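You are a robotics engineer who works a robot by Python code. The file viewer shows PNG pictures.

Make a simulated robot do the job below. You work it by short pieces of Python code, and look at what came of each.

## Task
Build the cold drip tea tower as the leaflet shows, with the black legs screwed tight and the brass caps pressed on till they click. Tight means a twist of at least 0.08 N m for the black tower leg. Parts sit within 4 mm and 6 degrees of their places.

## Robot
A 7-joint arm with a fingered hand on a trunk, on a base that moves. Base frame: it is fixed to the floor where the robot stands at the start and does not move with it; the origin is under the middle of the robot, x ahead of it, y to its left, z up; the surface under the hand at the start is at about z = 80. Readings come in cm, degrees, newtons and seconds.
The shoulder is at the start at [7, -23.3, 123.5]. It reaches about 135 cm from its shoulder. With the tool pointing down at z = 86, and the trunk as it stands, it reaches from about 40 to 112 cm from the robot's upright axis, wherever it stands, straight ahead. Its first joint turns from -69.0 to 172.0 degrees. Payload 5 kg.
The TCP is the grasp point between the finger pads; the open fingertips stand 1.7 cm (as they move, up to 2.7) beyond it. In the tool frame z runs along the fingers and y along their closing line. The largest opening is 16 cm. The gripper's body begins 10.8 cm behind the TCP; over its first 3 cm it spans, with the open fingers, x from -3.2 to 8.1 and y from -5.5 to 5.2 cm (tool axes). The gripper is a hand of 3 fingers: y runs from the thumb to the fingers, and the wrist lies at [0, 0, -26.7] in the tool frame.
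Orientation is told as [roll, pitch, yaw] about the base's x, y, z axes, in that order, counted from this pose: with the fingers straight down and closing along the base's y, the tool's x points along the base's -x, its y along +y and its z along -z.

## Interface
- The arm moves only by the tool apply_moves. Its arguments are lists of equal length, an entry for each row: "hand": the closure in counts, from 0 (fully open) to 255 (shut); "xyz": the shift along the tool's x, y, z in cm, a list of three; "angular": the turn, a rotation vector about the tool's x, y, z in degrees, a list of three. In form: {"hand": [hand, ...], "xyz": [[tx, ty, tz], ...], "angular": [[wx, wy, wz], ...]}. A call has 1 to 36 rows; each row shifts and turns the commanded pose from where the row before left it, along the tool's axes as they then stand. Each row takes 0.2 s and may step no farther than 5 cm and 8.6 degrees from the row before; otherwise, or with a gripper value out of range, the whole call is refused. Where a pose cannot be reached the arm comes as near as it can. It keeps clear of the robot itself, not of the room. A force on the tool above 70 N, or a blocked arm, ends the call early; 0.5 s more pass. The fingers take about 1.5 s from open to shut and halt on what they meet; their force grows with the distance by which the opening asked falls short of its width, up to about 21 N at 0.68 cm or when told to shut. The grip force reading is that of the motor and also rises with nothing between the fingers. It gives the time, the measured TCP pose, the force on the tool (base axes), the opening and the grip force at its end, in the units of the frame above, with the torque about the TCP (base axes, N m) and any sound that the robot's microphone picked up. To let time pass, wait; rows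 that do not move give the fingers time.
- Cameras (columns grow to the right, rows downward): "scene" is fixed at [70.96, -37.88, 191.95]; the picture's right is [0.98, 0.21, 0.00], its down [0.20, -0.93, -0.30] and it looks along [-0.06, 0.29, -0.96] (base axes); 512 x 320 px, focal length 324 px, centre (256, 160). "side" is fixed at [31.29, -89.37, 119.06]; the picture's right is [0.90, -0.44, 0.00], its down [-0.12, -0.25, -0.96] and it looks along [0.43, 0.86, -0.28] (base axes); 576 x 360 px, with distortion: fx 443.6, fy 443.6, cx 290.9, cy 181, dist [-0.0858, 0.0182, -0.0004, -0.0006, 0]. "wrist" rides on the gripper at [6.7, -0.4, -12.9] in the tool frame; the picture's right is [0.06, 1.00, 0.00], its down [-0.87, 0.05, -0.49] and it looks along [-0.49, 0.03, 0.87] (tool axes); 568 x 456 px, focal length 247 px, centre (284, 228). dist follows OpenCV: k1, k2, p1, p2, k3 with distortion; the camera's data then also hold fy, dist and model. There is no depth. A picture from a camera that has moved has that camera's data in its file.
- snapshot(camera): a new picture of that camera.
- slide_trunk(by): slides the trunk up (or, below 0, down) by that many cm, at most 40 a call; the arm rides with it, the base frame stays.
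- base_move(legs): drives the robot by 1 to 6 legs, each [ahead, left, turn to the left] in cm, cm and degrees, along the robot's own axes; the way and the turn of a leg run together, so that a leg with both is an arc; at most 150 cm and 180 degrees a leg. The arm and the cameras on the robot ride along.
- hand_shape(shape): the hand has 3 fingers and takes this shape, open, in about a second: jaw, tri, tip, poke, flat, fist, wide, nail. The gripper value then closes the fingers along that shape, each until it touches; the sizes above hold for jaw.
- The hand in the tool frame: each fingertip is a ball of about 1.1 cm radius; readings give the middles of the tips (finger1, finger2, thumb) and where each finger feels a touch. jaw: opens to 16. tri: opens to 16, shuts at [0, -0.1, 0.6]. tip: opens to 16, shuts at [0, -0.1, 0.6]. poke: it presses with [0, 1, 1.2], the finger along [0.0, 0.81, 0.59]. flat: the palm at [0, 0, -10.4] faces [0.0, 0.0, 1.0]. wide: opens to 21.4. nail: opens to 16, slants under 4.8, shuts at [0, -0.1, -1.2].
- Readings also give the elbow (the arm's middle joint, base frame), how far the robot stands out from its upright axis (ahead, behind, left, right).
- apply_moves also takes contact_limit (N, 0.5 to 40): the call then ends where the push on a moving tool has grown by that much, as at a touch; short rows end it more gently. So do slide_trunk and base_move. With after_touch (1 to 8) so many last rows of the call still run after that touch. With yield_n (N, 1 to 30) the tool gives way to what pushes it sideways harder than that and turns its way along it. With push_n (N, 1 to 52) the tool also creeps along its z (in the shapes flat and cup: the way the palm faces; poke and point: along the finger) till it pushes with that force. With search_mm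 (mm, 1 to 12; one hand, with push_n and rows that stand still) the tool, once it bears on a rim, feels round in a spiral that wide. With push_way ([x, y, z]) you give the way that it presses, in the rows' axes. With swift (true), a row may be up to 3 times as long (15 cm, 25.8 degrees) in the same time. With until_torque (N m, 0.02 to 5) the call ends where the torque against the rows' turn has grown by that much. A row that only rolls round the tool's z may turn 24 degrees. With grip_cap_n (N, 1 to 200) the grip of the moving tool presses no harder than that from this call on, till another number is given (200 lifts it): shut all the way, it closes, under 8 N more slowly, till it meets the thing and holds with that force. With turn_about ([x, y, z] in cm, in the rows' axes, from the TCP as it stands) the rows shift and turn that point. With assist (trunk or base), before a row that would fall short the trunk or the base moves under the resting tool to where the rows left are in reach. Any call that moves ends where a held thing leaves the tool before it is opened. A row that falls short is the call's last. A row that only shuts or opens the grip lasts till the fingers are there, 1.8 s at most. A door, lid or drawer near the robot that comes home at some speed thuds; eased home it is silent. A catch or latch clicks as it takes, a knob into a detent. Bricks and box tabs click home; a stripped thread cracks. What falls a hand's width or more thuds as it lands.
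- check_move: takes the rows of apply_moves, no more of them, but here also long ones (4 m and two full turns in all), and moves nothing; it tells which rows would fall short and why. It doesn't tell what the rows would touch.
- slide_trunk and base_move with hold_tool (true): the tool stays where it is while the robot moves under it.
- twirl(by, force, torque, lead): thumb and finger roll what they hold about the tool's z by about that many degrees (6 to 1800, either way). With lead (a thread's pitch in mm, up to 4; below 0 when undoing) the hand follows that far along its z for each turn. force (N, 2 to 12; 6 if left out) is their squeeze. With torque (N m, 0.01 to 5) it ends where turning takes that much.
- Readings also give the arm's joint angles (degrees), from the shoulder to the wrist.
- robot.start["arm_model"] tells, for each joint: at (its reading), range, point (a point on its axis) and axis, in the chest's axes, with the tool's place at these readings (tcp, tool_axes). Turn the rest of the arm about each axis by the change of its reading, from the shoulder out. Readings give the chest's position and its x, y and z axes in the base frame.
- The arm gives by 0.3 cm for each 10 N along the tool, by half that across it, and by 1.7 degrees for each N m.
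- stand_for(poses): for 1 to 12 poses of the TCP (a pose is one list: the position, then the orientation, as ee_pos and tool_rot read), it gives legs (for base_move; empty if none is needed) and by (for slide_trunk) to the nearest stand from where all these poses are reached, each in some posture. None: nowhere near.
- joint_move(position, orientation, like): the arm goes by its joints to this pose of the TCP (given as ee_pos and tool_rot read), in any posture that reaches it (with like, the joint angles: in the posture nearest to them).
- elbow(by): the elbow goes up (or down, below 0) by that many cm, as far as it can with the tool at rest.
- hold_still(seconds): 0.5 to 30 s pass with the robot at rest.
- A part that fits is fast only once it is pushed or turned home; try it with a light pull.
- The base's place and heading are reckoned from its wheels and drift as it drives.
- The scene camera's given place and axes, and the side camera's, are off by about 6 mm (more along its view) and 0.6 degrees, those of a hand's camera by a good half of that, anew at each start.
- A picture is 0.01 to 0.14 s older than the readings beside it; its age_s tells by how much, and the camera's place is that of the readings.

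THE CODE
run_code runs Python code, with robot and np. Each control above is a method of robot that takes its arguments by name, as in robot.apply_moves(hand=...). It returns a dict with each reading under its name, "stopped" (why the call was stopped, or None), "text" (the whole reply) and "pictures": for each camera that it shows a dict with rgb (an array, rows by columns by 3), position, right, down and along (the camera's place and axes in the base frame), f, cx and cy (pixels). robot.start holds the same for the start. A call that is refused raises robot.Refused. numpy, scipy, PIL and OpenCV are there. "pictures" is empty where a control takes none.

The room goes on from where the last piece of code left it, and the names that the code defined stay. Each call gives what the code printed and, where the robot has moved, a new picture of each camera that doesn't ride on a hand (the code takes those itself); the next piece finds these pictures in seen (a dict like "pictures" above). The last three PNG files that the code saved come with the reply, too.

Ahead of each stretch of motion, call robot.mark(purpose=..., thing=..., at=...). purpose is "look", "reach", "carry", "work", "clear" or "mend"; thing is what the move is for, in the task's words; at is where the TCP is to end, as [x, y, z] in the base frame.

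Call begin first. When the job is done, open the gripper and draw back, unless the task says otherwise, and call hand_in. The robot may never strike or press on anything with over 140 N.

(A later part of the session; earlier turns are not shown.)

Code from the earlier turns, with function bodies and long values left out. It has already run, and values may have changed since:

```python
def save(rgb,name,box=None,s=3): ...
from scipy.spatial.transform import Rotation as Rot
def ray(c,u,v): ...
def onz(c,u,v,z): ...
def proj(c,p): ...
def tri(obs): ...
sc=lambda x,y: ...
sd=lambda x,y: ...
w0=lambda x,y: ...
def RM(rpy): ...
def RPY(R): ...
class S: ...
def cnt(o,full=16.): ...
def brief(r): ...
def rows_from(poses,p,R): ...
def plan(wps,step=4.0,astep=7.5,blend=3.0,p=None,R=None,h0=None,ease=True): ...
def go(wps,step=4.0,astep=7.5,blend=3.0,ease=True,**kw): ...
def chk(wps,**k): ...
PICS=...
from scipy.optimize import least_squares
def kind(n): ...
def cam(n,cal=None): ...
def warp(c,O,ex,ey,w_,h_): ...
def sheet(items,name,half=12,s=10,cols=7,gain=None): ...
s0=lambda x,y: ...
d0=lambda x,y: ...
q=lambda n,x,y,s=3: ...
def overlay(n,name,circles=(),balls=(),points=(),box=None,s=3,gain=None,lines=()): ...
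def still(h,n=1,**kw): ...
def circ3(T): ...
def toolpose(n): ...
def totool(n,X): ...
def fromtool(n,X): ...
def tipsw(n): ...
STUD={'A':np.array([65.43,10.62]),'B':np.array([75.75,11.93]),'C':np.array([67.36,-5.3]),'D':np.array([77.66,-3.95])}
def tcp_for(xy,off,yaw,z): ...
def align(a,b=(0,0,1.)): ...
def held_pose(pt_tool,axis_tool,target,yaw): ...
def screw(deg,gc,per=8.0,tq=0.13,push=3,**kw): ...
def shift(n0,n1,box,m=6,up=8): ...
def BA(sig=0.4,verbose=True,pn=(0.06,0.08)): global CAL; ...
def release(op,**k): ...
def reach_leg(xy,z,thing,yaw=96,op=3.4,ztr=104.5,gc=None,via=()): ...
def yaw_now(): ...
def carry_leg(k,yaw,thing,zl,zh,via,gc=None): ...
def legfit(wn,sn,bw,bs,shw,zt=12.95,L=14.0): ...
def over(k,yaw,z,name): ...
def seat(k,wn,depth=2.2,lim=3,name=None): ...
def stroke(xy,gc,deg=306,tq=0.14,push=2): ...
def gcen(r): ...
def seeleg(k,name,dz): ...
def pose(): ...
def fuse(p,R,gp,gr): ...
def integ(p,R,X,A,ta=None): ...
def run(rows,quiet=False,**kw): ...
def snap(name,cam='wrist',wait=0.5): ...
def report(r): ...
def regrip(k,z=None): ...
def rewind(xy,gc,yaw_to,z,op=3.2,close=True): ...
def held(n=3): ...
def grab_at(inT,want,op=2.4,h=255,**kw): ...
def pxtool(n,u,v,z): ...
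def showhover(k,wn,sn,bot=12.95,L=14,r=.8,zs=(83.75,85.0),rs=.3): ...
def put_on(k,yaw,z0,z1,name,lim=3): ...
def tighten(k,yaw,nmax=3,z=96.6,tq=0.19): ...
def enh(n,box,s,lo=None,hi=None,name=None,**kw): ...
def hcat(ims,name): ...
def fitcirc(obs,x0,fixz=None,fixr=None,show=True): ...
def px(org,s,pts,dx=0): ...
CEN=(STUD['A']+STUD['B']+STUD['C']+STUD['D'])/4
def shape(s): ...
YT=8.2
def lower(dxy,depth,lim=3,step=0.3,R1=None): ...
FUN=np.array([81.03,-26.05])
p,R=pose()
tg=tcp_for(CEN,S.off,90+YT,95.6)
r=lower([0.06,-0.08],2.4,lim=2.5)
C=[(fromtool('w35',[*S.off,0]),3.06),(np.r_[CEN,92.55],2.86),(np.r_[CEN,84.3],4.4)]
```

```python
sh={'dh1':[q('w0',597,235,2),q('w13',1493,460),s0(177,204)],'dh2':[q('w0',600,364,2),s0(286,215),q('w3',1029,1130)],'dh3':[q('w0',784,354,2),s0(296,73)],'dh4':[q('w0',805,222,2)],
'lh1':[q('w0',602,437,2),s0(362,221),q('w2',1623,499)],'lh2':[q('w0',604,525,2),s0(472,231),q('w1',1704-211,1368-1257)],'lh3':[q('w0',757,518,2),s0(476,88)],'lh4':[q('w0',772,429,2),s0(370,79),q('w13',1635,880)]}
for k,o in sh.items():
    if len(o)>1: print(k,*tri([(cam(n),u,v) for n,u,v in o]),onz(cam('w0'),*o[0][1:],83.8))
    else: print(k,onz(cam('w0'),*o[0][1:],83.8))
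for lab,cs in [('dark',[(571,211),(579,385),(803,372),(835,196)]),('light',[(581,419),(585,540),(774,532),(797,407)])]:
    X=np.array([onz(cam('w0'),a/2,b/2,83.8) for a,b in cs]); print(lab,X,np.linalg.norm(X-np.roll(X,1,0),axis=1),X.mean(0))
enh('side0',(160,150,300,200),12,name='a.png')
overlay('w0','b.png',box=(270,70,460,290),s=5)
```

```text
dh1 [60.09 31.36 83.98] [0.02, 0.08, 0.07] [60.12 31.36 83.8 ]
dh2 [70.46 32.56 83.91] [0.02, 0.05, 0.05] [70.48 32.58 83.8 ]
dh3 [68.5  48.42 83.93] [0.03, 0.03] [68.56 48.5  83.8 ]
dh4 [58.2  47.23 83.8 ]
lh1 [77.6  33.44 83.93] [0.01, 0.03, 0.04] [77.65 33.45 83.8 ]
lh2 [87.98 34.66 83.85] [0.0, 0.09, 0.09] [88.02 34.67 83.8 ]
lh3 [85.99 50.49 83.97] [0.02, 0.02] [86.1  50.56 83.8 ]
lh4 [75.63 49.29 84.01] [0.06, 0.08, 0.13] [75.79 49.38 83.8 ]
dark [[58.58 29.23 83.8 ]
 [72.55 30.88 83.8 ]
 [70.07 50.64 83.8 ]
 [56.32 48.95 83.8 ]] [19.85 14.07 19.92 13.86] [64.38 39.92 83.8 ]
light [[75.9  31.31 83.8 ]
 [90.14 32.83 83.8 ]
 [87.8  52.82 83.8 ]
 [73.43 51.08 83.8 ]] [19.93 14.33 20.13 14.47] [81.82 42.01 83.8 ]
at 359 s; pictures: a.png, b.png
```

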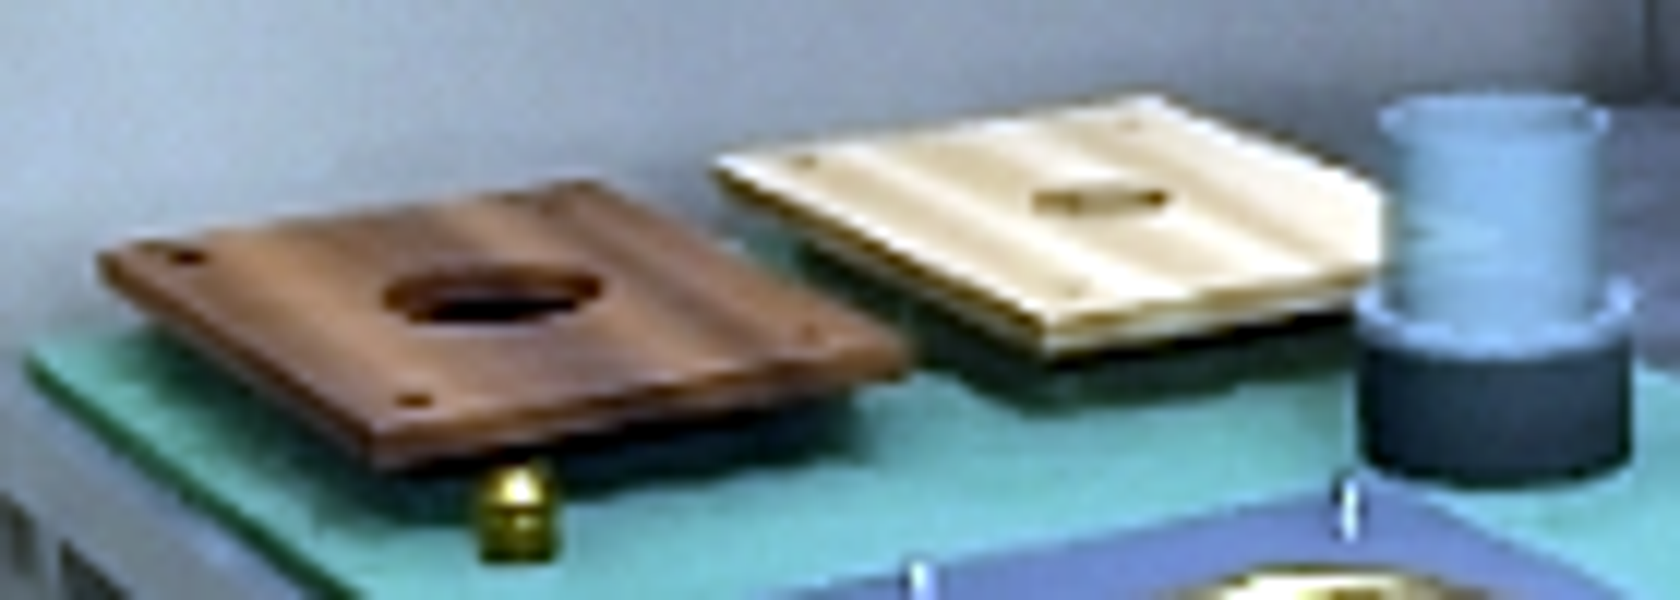

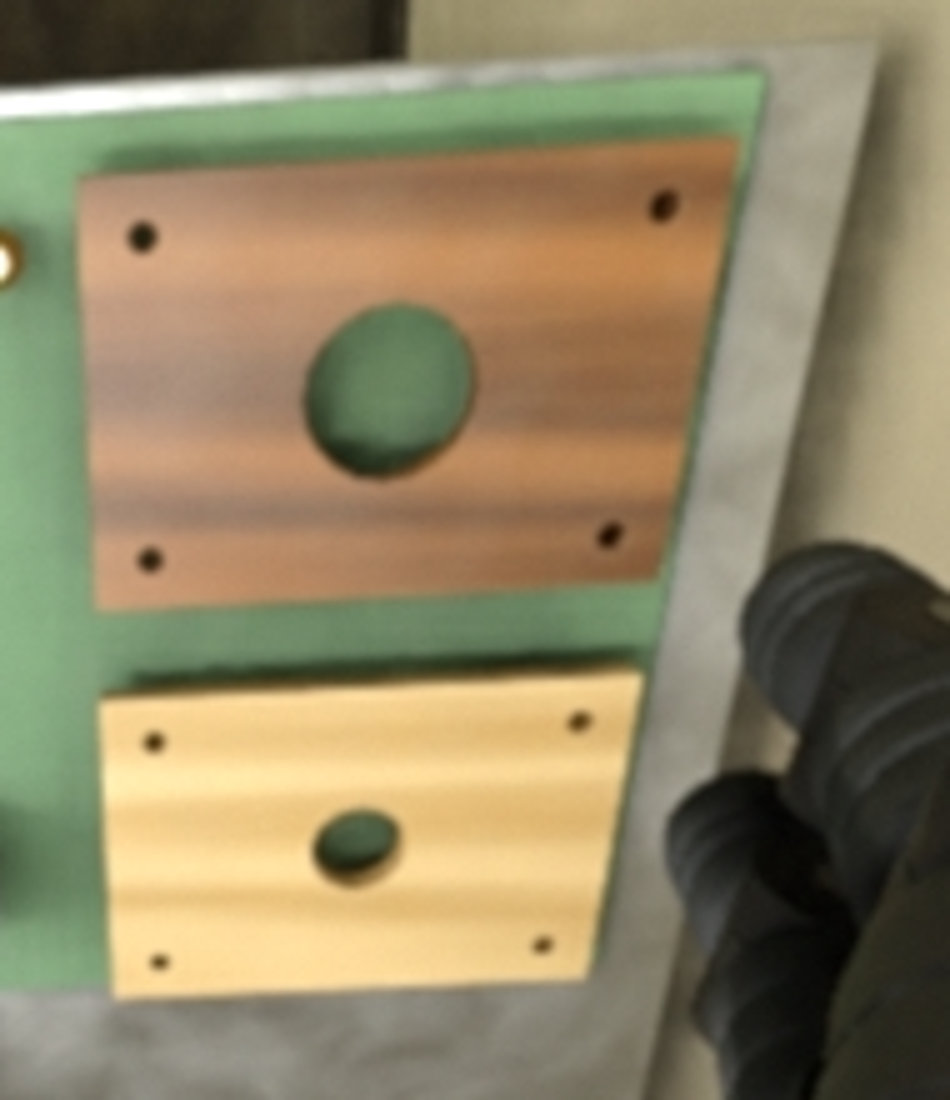

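```python
DK=np.array([64.32,39.9]); YD=6.9
chk([([71.5,3.5,106],[0,0,98]),([64.3,39.9,100],[0,0,96.9]),([64.3,39.9,84],[0,0,96.9])])
p,R=pose(); robot.mark(purpose='clear',thing='red funnel',at=[p[0],p[1],104.5])
release(7.6)
go([(np.r_[p[:2],97],R,cnt(8)),(np.r_[p[:2],104.5],R,cnt(15.3))],step=3.2)
snap('w36')
C=[(np.r_[STUD[k],97.75],.8) for k in 'ABCD']+[(np.r_[CEN,93.78],3.06)]
overlay('w36','a.png',circles=C,box=(160,10,410,330),s=4.2,gain=.8)
```

```text
every row is in reach
fingertips at the last pose, as now bent (base frame): [[60.8, 37.9, 83.3], [60.6, 40.9, 83.2], [68.0, 40.3, 83.4]]
None | t 361.5 est [ 71.6    3.49 104.49] [ 0.  -0.1 98. ] dev [ 0.1  -0.02 -0.02] F [0.8, 0.3, 0.1] T [0.01, 0.0, 0.0] op 14.71 ff 0.0 gc None j [124.3, 14.5, -116.4, 104.1, -65.7, 27.7, -10.0] [180.0, -170.0] {}
at 362 s; pictures: scene, side, a.png
```

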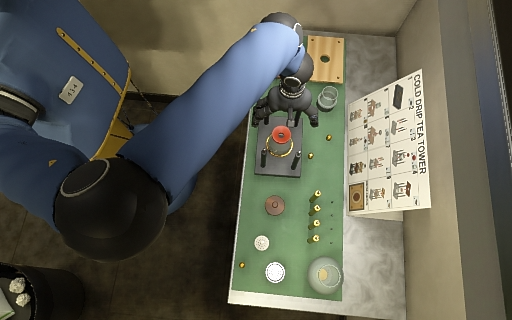

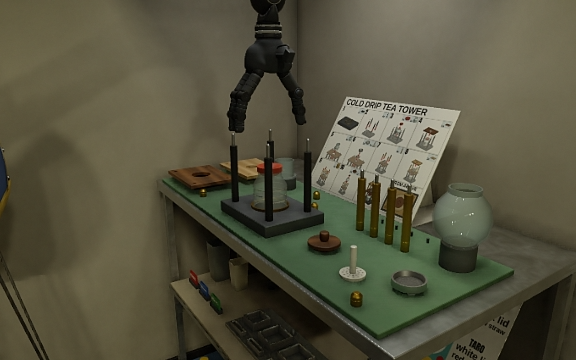

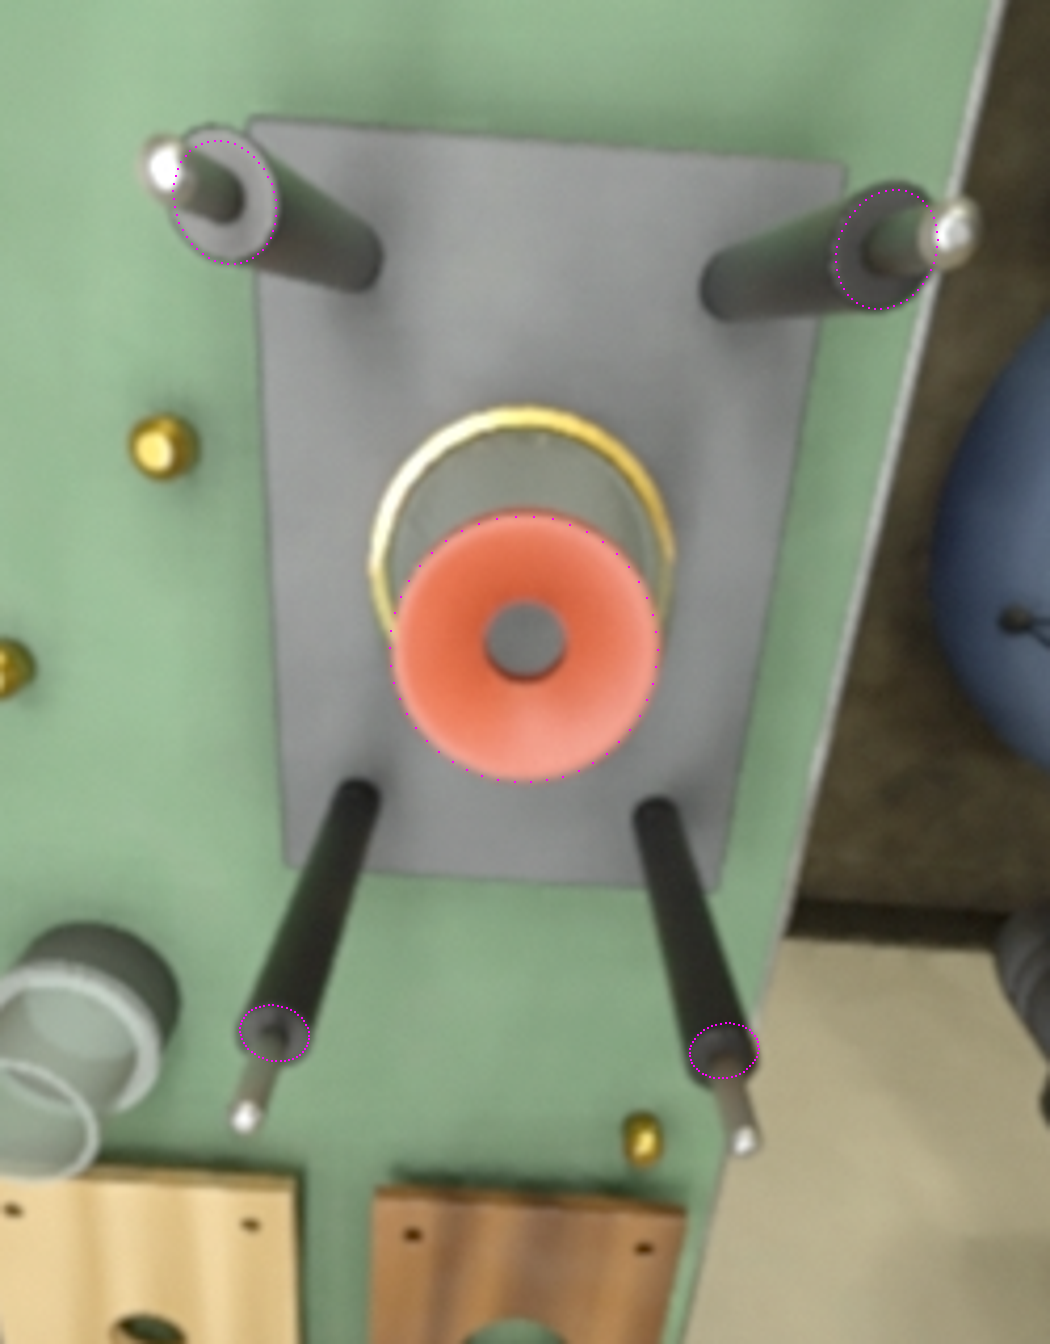

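```python
RECT={'A':(-5.2,8),'B':(5.2,8),'C':(-5.2,-8),'D':(5.2,-8)}
def rectpts(x,keys='ABCD'):
    c,s=np.cos(np.radians(x[3])),np.sin(np.radians(x[3]))
    return np.array([[x[0]+c*RECT[k][0]-s*RECT[k][1],x[1]+s*RECT[k][0]+c*RECT[k][1],x[2]] for k in keys])
def fitrect(n,pts,x0,fixz=False):
    keys=''.join(pts); U=np.array([pts[k] for k in keys])
    f=lambda x:np.r_[(np.atleast_2d(proj(cam(n),rectpts(x,keys)))-U).ravel(),(x[2]-x0[2])*(100 if fixz else .3)]
    s=least_squares(f,np.array(x0,float)); print(s.x,'res',s.fun[:-1].round(1)); return s.x
P4=lambda org,s,l:dict(zip('ABCD',px(org,s,l)))
xs=fitrect('w36',P4((160,10),4.2,[(724,1058),(274,1035),(886,245),(224,195)]),[*CEN,97.75,8])
xp=fitrect('w36',P4((160,10),4.2,[(744,1138),(245,1114),(951,233),(167,167)]),[*CEN,100.5,8])
tg=tcp_for(DK,(0,0),90+YD,88.5); p,R=pose()
robot.mark(purpose='reach',thing='dark shelf',at=[*tg[:2].round(1),84.0])
go([(np.array([68,22,104.5]),[0,0,90+YD],cnt(15.3)),(np.r_[tg[:2],96],None),(tg,None)],step=3.8,blend=5)
snap('w37')
overlay('w37','a.png',circles=[(p_,.5) for p_ in rectpts([*DK,83.9,YD])],balls=[(t,1.1) for t in tipsw('w37')],box=(80,10,490,330),s=3.5,gain=.8)
```

```text
[71.47  3.5  97.93  7.89] res [-0.1  0.1  0.4 -0.1 -0.   0.2 -0.2 -0.2]
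[ 71.5    3.5  100.74   7.72] res [-0.1  0.6 -0.   0.  -0.4 -0.4  0.5  0. ]
None | t 365.6 est [64.27 39.88 88.48] [-0.  -0.  96.9] dev [-0.16 -0.08 -0.07] F [-0.2, 0.0, -0.1] T [0.0, -0.03, 0.01] op 15.41 ff 0.1 gc None j [110.4, -20.8, -114.4, 78.3, -62.2, 24.5, 4.3] [170.0, -180.0] {}
at 366 s; pictures: scene, side, a.png
```

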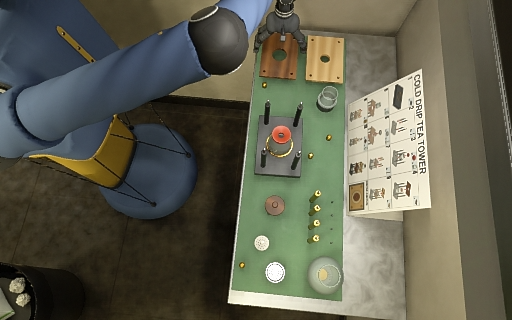

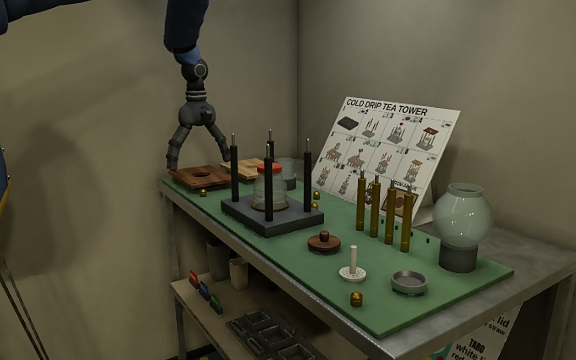

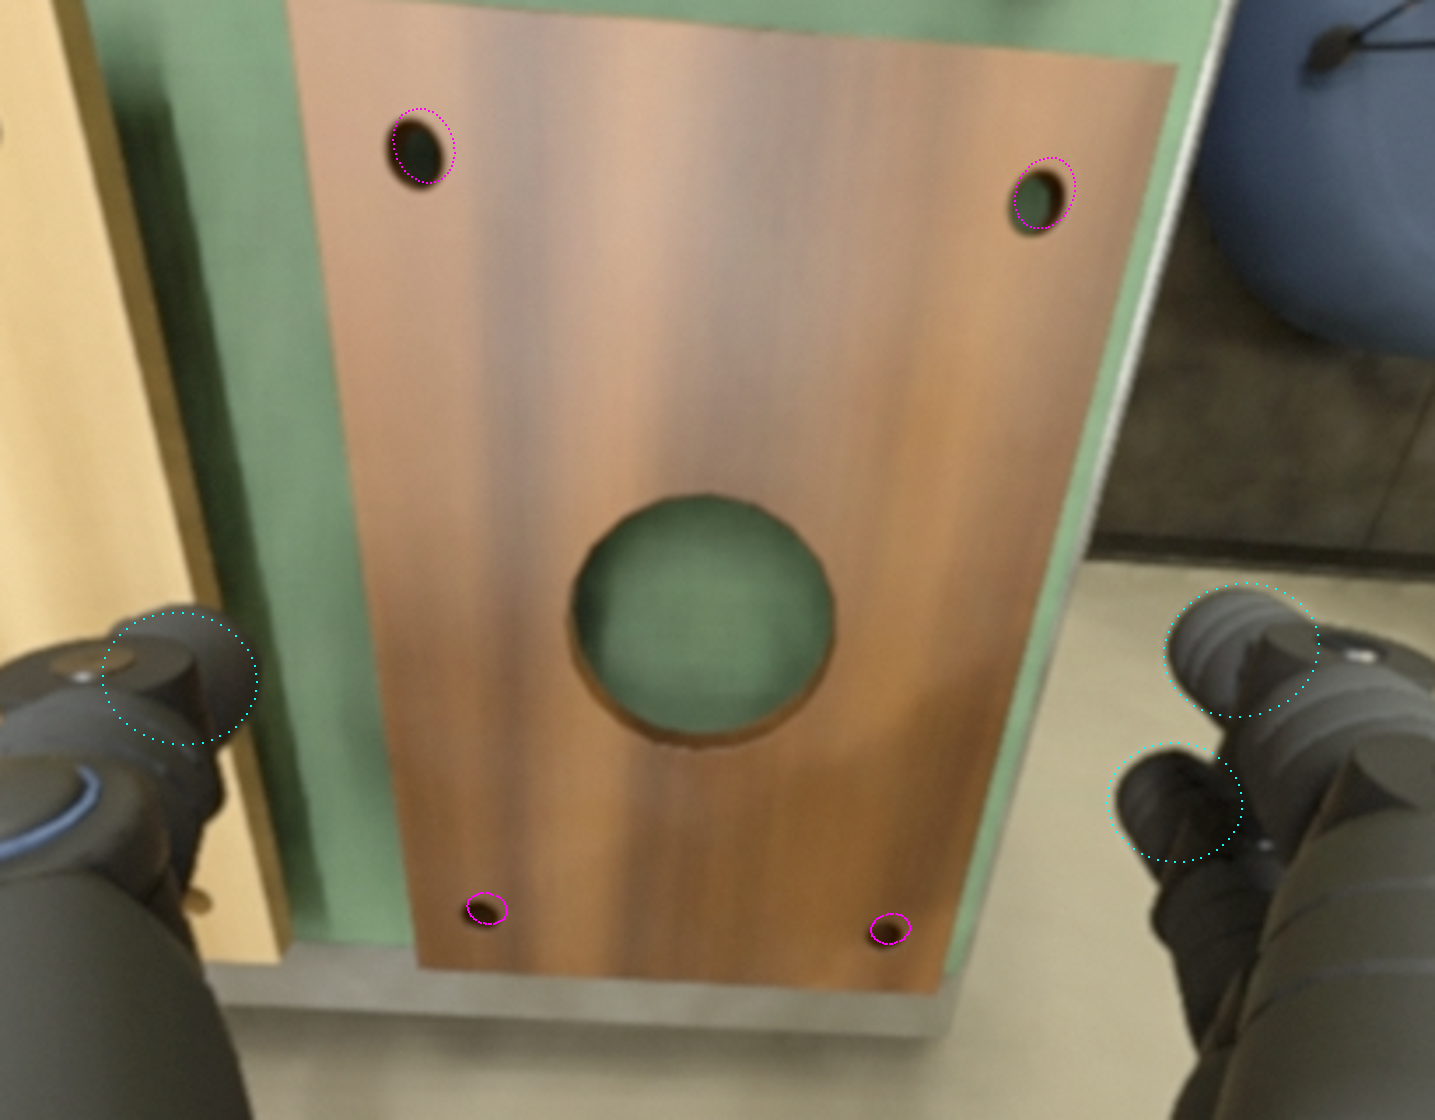

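```python
xd=fitrect('w37',P4((80,10),3.5,[(886,934),(483,913),(1037,203),(415,153)]),[*DK,83.9,YD])
DK=xd[:2]; YD=xd[3]
tg=tcp_for(DK,(0,0),90+YD,83.98)
r=go([(tg+[0,0,2.5],[0,0,90+YD],cnt(15.3)),(tg,None)],step=1.5,blend=.5)
r=still(255,grip_cap_n=14); print(r['fingertips'],r.get('touch'))
snap('w38')
overlay('w38','a.png',circles=[(p_,.46) for p_ in rectpts(xd)],box=(80,10,490,350),s=3.5,gain=.8)
```

```text
[64.43 40.03 83.96  6.89] res [-0.2 -0.  -0.3  0.2  0.  -0.4  0.3  0.3]
None | t 366.9 est [64.42 40.01 83.98] [-0.  -0.  96.9] dev [-0.02 -0.08 -0.  ] F [0.1, 0.2, -0.9] T [-0.03, -0.03, -0.02] op 15.41 ff 0.1 gc None j [106.8, -21.6, -115.7, 76.8, -61.9, 21.9, 3.5] [180.0, -180.0] {}
None | t 368.4 est [64.42 40.01 83.98] [-0.  -0.  96.9] dev [-0.03 -0.07  0.01] F [-0.37, 0.07, 0.04] T [-0.03, 0.06, 0.0] op 13.65 ff 13.8 gc [-0.12  0.01] j [106.8, -21.6, -115.7, 76.9, -61.9, 21.8, 3.6] [180.0, -180.0] {}
[[1.46, 7.61, 0.68], [-1.51, 7.66, 0.63], [0.03, -8.04, 0.67]] [[1.47, 6.9, 0.76], [-1.53, 6.94, 0.72], [-0.03, -7.06, 0.25]]
at 368 s; pictures: scene, side, a.png
```

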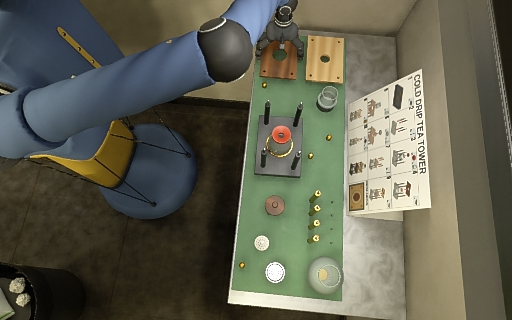

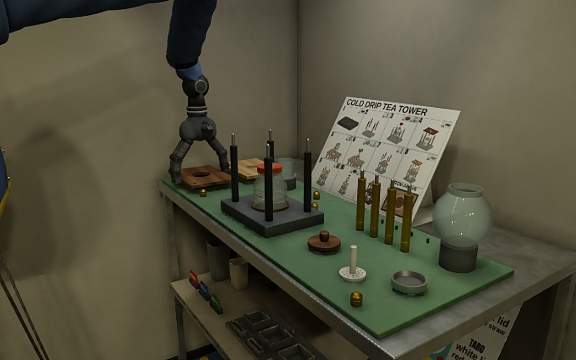

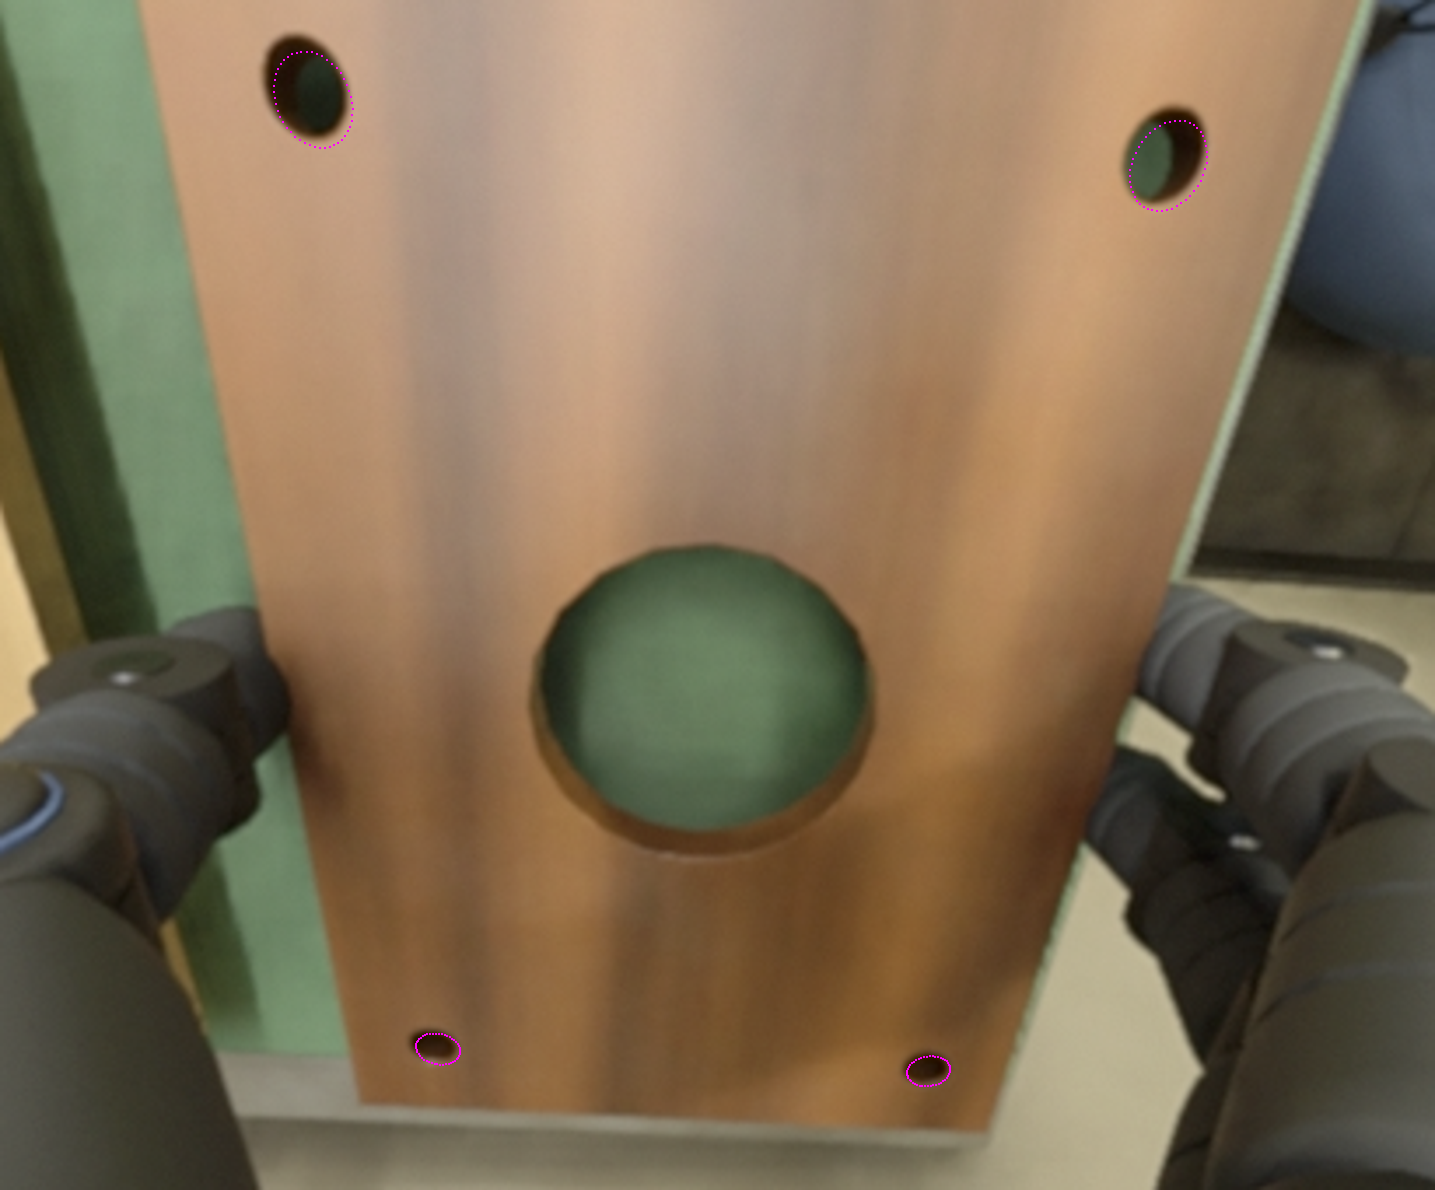

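```python
TW=np.array([71.485,3.5]); YT=7.85; CEN=TW.copy()
p,R=pose(); tg=tcp_for(TW,(0.1,-0.05),90+YT,102.3)
robot.mark(purpose='carry',thing='dark shelf',at=[*tg[:2].round(1),98.8])
go([(np.r_[p[:2],92],R),(np.array([67,27,104.5]),R),(np.r_[tg[:2],104.5],[0,0,90+YT]),(tg,None)],step=3,blend=3)
snap('w39')
overlay('w39','a.png',circles=[(p_,.4) for p_ in rectpts([*TW,100.7,YT])],box=(80,0,490,350),s=3.5,gain=.8)
```

```text
None | t 373.2 est [ 71.48   3.63 102.31] [ 0.   0.1 97.9] dev [0.19 0.14 0.03] F [-0.2, -0.4, -1.9] T [0.0, -0.04, 0.0] op 13.54 ff 13.7 gc [-0.11  0.02] j [121.6, 14.6, -115.1, 104.1, -67.1, 25.4, -10.2] [180.0, -170.0] {}
at 373 s; pictures: scene, side, a.png
```

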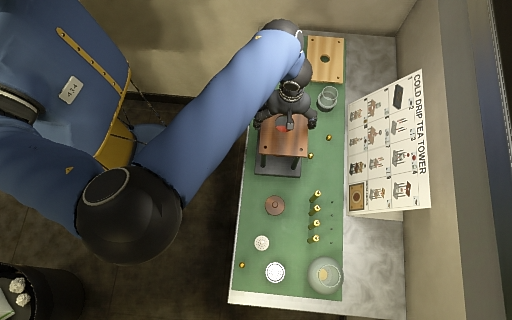

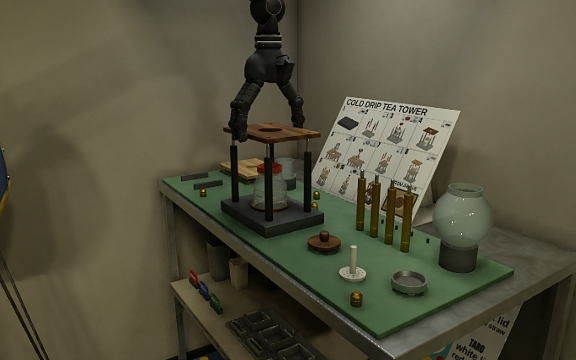

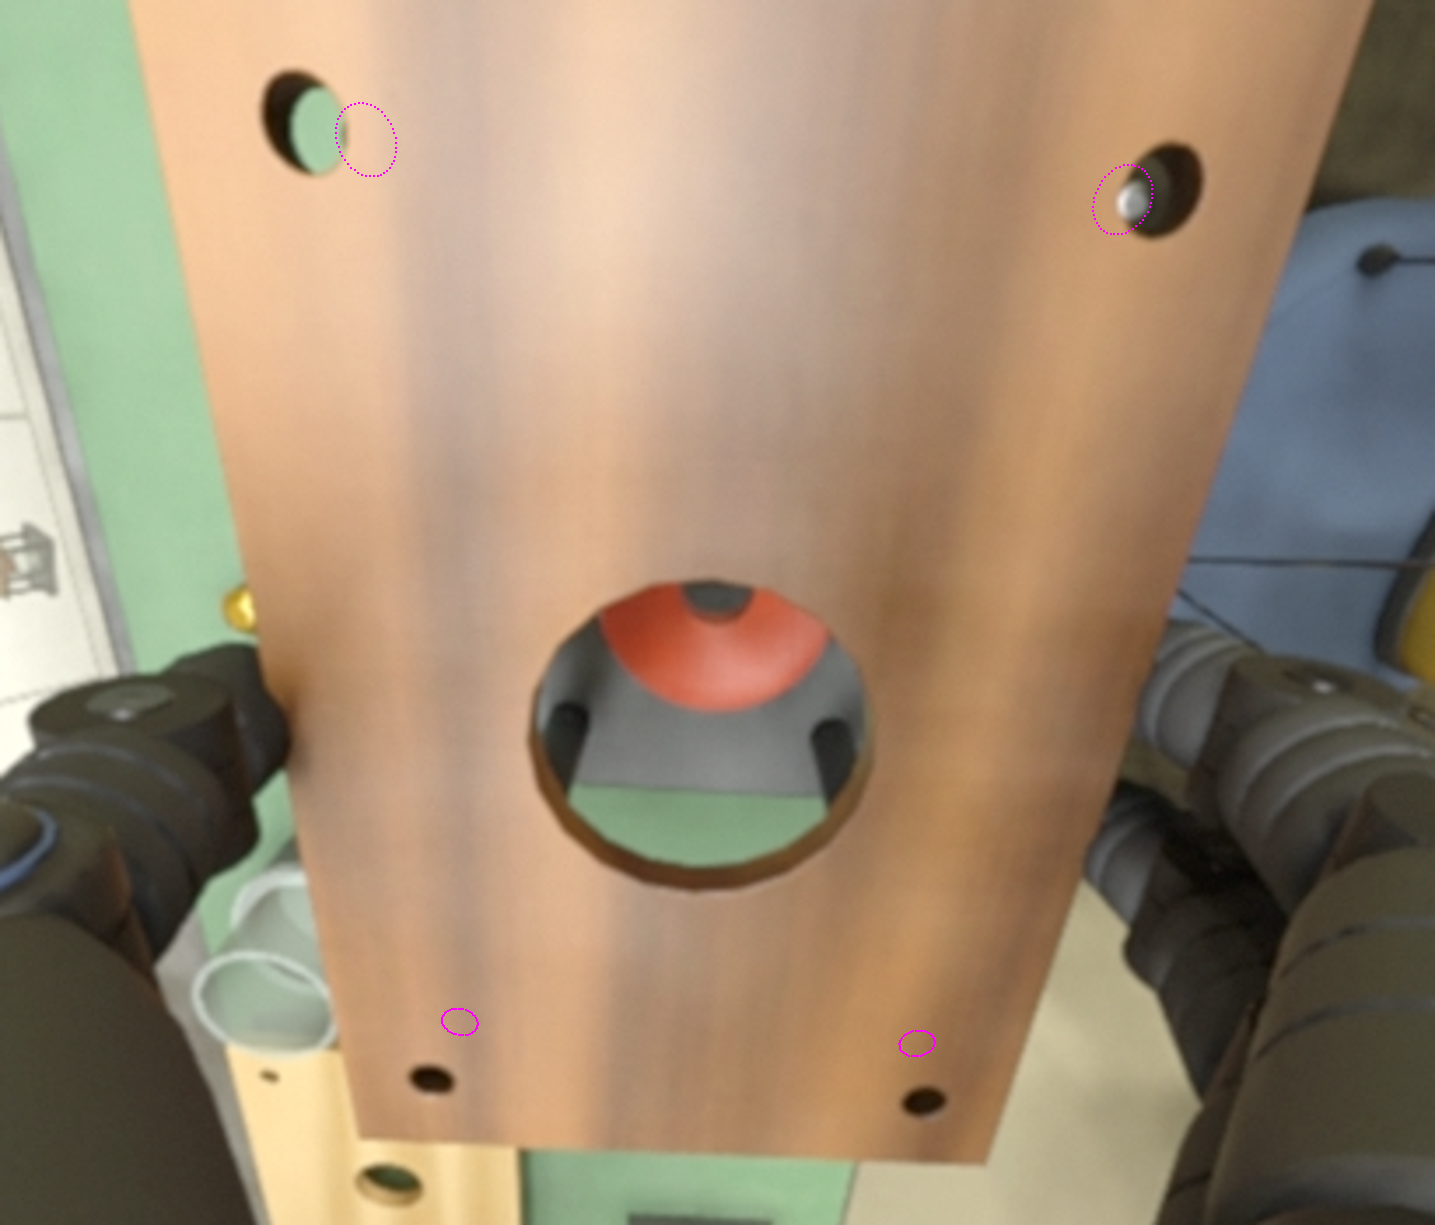

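```python
def fitboard(n,obs,x0):
    M=np.array([o[0] for o in obs],float); U=np.array([o[1] for o in obs])
    def T(x): return np.array(x[:3]),Rot.from_euler('xyz',[x[4],x[5],x[3]],degrees=True).as_matrix()
    def f(x):
        t,R=T(x); return np.r_[(proj(cam(n),t+M@R.T)-U).ravel(),x[4:6]*0.3]
    s=least_squares(f,np.array(x0,float)); print(s.x,'res',s.fun[:-2].round(1)); return T(s.x)
h=px((80,0),3.5,[(924,1101),(432,1080),(1162,190),(304,122),(986,1165),(360,1138)])
obs=[((*RECT[k],0),u) for k,u in zip('ABCD',h)]+[((-7,10,0),h[4]),((7,10,0),h[5])]
bt,bR=fitboard('w39',obs,[*TW,102.3,YT,0,0])
print('pin C by picture',onz(cam('w39'),80+1131/3.5,201/3.5,100.7),rectpts([*TW,100.7,YT],'C'))
print('funnel hole',onz(cam('w39'),80+717/3.5,590/3.5,92.6),onz(cam('w36'),160+525/4.2,10+640/4.2,92.6))
for k,a,b in [('B',(568,722),(358,796)),('A',(833,738),(655,815))]: print(k,onz(cam('w39'),80+a[0]/3.5,a[1]/3.5,83.85),onz(cam('w36'),160+b[0]/4.2,10+b[1]/4.2,83.85))
print(PICS['w39']['raw'][0],S.log[-1]['ee_pos'],pose()[0])
```

```text
[ 71.65   3.59 102.31   7.88  -0.2   -0.02] res [-0.  -0.2  0.2 -0.5  0.1  0.1 -0.1  0.1  0.2  0.2 -0.3  0.3]
pin C by picture [ 67.31  -5.15 100.7 ] [[ 67.43  -5.14 100.7 ]]
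funnel hole [71.36  3.57 92.6 ] [71.45  3.43 92.6 ]
B [75.56 12.32 83.85] [75.57 12.12 83.85]
A [65.08 10.9  83.85] [65.23 10.73 83.85]
[ 71.56   3.67 102.4 ] [71.61, 3.73, 102.33] [ 71.5    3.64 102.33]
at 373 s; pictures: none, as the robot has not moved
```

```python
S.bT=(totool('w39',bt),toolpose('w39')[1].T@bR)
p,R=pose(); d=np.array([-0.26,-0.05,0])
r=go([(p+d+[0,0,-0.3],R),(p+d+[0,0,-4.0],R)],step=0.3,blend=0.1,ease=False,contact_limit=5)
snap('w40')
overlay('w40','a.png',circles=[(p_,.4) for p_ in rectpts([*TW,100.7,YT])],box=(80,0,490,350),s=2.6,gain=.8)
```

```text
stopped in row 14: the force on the tool changed by as much as was asked; the commanded pose now lies on the row's line, as far along as the tool got | t 376.6 est [71.29  3.58 98.9 ] [ 0.   0.2 97.9] dev [ 0.18 -0.03  0.57] F [0.1, -0.4, 0.4] T [0.0, 0.03, 0.02] op 13.51 ff 13.8 gc [-0.    0.02] j [119.1, 14.7, -115.7, 104.9, -66.2, 22.4, -9.4] [180.0, -170.0] {}
at 377 s; pictures: scene, side, a.png
```

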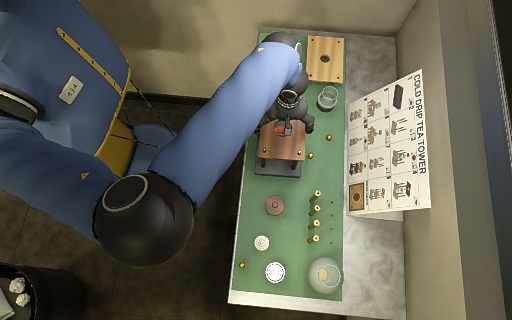

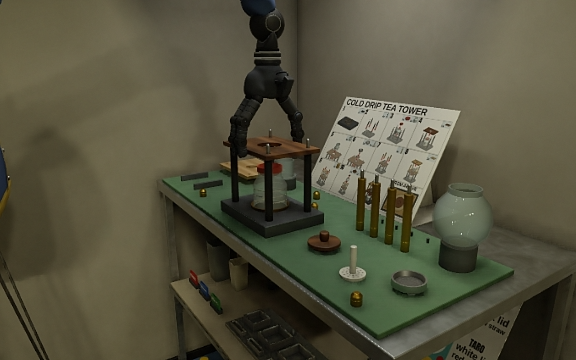

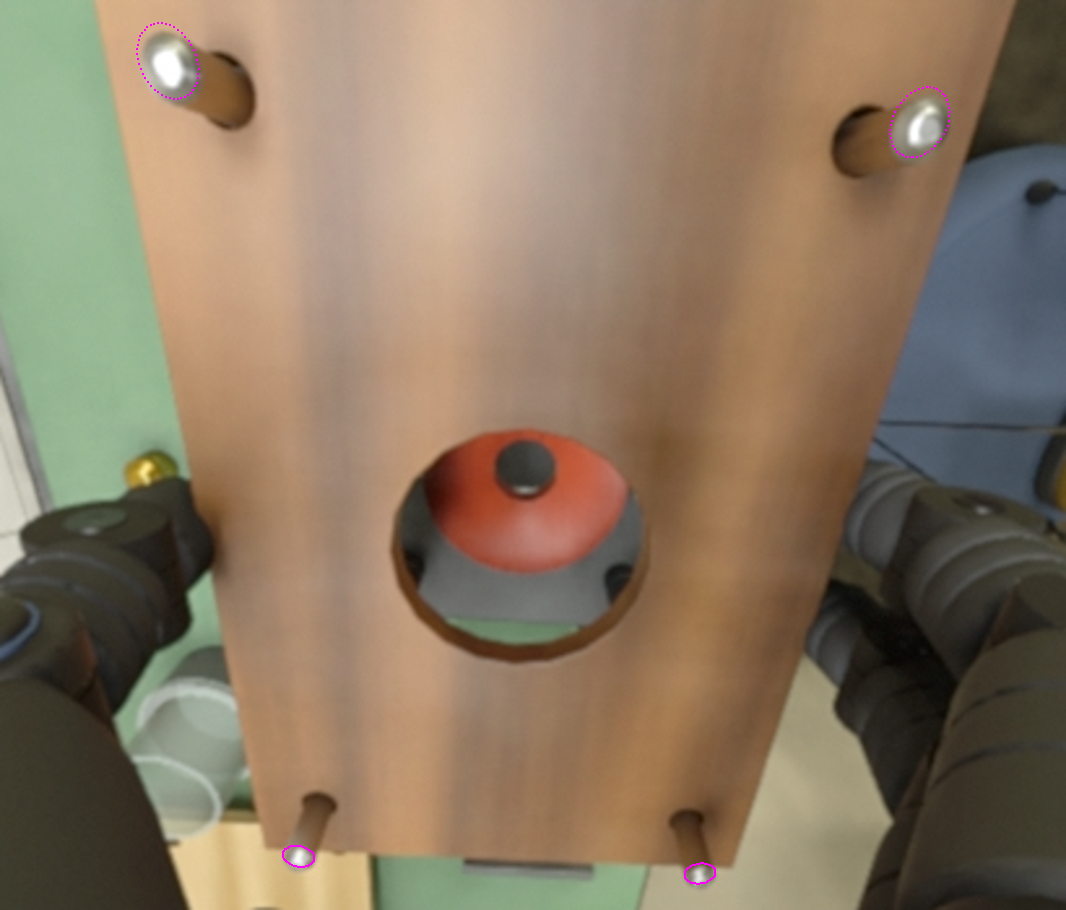

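```python
hcat([enh('side0',(268,152,302,196),14),enh('w0',(228,222,276,282),10),enh('w3',(262,318,310,386),9)],'a.png')
hole=fitcirc({'w40':px((80,0),2.6,[(391,545),(649,548),(522,429),(520,663),(430,460),(610,630)])},[71.5,3.5,98.88,2.9],fixz=98.88)
```

```text
[71.48  3.51 98.88  2.87] res [-0.2 -0.  -0.1  0.1  0.3 -0. ]
at 377 s; pictures: a.png
```

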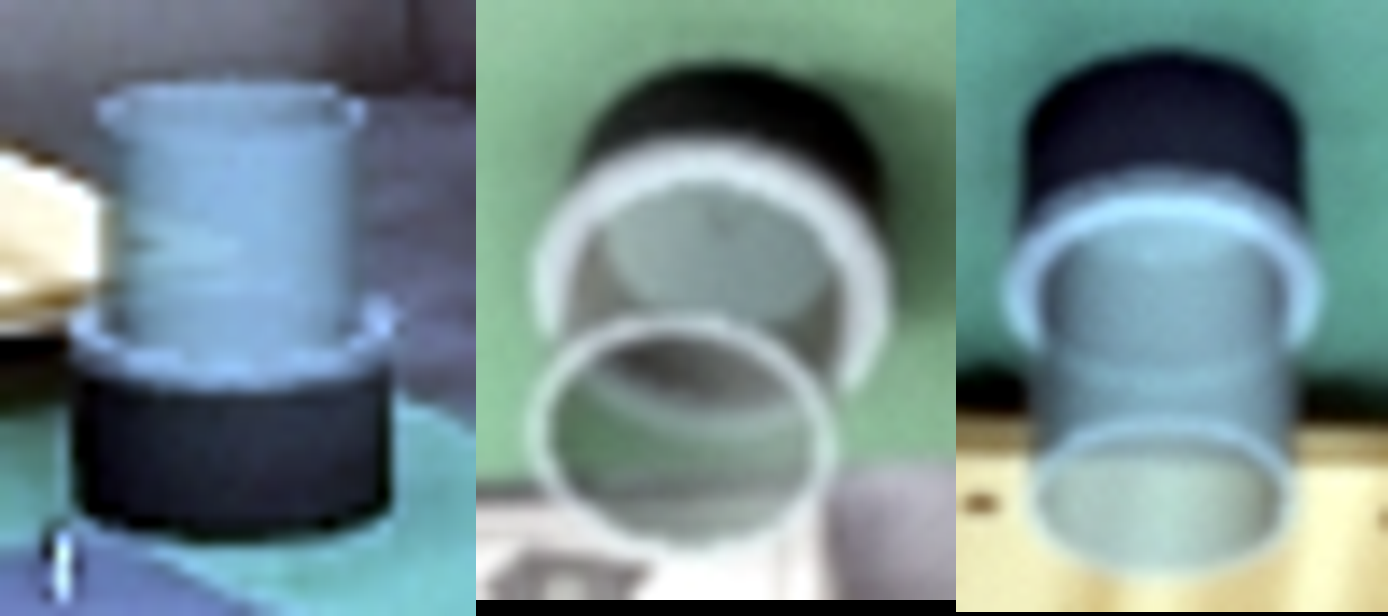

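```python
cr=fitcirc({'side0':px((268,152),14,[(98,110),(366,112),(230,78)]),'w0':px((228,222),10,[(525,425),(838,450),(690,308),(690,562)],476),'w3':px((262,318),9,[(1028,500),(1298,498),(1165,412),(1165,580)],956),'w39':px((80,0),3.5,[(192,995),(270,952),(280,1056)])},[85.2,24.3,89.3,2.7])
cf=fitcirc({'side0':px((268,152),14,[(68,325),(402,322)]),'w0':px((228,222),10,[(531,280),(892,300),(710,140)],476),'w3':px((262,318),9,[(1003,290),(1326,295),(1165,188)],956)},[85.2,24.3,85,3.4])
CH=(cr[:2]+cf[:2])/2
p,R=pose(); robot.mark(purpose='clear',thing='dark shelf',at=[p[0],p[1],105])
release(15.6)
robot.mark(purpose='reach',thing='glass chamber',at=[*CH.round(1),88])
go([(np.r_[p[:2],105.5],R,cnt(15.6)),(np.r_[CH+[-2,-4],105],[0,0,97],cnt(9)),(np.r_[CH,99],None,cnt(7.6)),(np.r_[CH,93],None,cnt(7.6))],step=3.2,blend=2)
snap('w41'); snap('side41','side',0)
C=[(np.r_[CH,cr[2]],cr[3]),(np.r_[CH,cf[2]],cf[3])]
hcat([enh('w41',(200,110,370,280),5,circles=C),overlay('side41',None,box=(215,125,330,185),s=8,gain=.6)],'a.png')
```

```text
[85.18 24.15 89.5   2.84] res [-0.1 -0.2 -0.   0.2  0.2  0.7  0.1 -0.5 -0.4  0.2  0.4  0.3 -0.3 -0.5]
[85.11 24.18 84.96  3.59] res [-0.5  0.   0.   0.   0.4 -0.  -0.1 -0. ]
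None | t 381.7 est [85.16 24.2  93.01] [-0.   0.  97.1] dev [0.07 0.11 0.04] F [0.0, 0.9, -1.0] T [0.0, 0.0, -0.03] op 7.55 ff 0.1 gc None j [109.8, -10.7, -120.6, 64.9, -66.3, 31.4, -20.4] [200.0, -170.0] {}
at 382 s; pictures: scene, side, a.png
```

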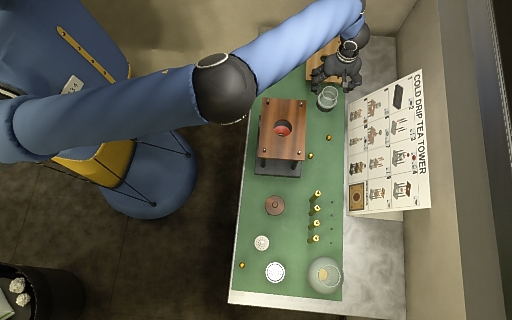

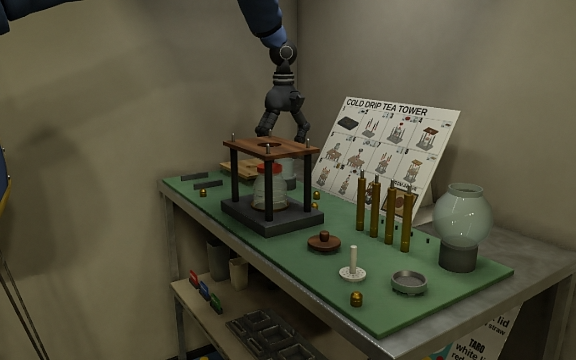

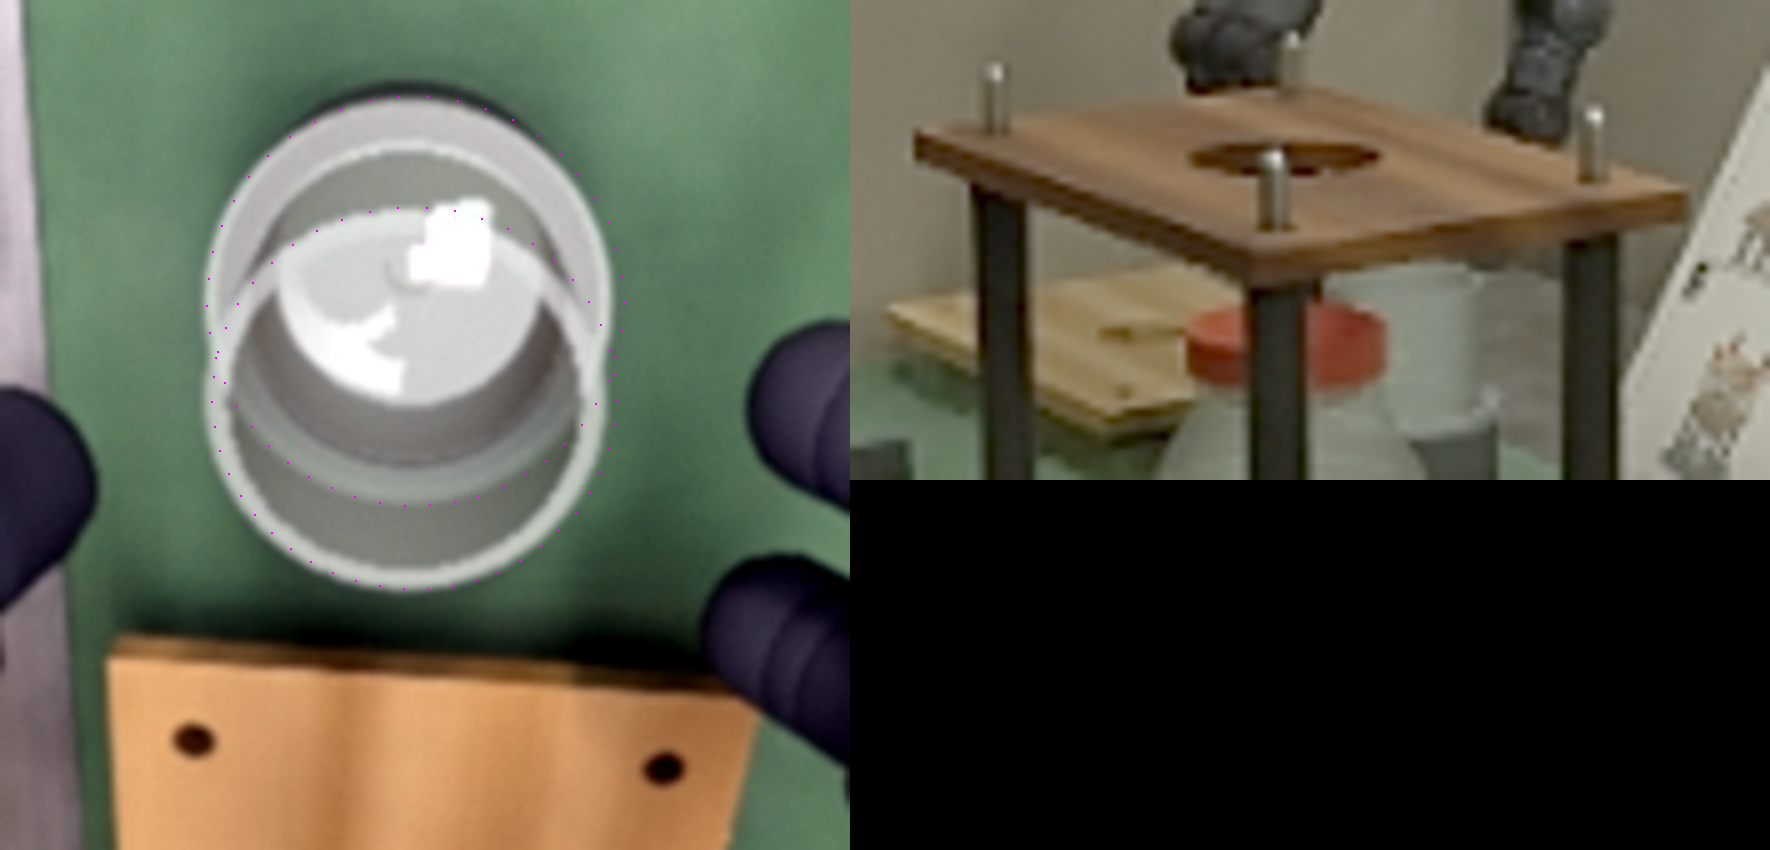

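```python
CH=np.array([85.25,24.18]); tg=tcp_for(CH,(0,0.08),97,88.3)
go([(tg,[0,0,97],cnt(6.8))],step=2.0,quiet=True)
r=still(255,grip_cap_n=10); print(r['fingertips'],r.get('touch'))
snap('w42'); S.off=totool('w42',[*CH,89.5])[:2]; print(S.off)
a=enh('w42',(190,120,380,320),4,circles=[(np.r_[CH,89.5],2.8),(np.r_[CH,84.96],3.5)])
if gcen(r) is not None:
    p,R=pose(); tg=tcp_for(TW,S.off,90+YT,107.2)
    robot.mark(purpose='carry',thing='glass chamber',at=[*tg[:2].round(1),102.7])
    go([(np.r_[p[:2],93],R)],step=1.8,quiet=True) if False else None
    go([(np.r_[p[:2],100],R),(np.r_[p[:2]+[-2,-3],109.5],R),(np.r_[tg[:2],109.5],[0,0,90+YT]),(tg,None)],step=3,blend=2.5)
    snap('w43'); snap('side43','side',0)
    C=[(fromtool('w43',[*S.off,-1.2]),2.8),(fromtool('w43',[*S.off,3.35]),3.5),(np.r_[TW,98.88],2.87)]
    hcat([a,enh('w43',(190,120,380,320),4,circles=C)],'a.png')
    enh('side43',(235,95,305,160),12,name='b.png',circles=C)
```

```text
None | t 384.2 est [85.31 24.25 88.28] [ 0.  0. 97.] dev [-0.02  0.14 -0.05] F [-0.11, 0.02, 0.1] T [0.01, 0.0, 0.02] op 4.83 ff 10.3 gc [0.02 0.05] j [106.8, -11.3, -122.3, 64.1, -64.0, 29.6, -19.3] [200.0, -170.0] {}
[[1.46, 3.44, 0.63], [-1.49, 3.45, 0.59], [0.02, -3.7, 0.49]] [[1.1, 2.67, 0.71], [-1.05, 2.67, 0.65], [-0.02, -2.78, 0.52]]
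[0.1  0.12]
None | t 388.1 est [ 71.57   3.6  107.15] [ 0.  -0.1 97.7] dev [-0.06 -0.05 -0.16] F [-0.3, 0.4, -0.6] T [-0.01, 0.01, 0.0] op 4.84 ff 10.2 gc [0.07 0.11] j [126.2, 14.8, -115.7, 103.5, -66.7, 30.2, -10.5] [180.0, -170.0] {}
at 388 s; pictures: scene, side, a.png, b.png
```

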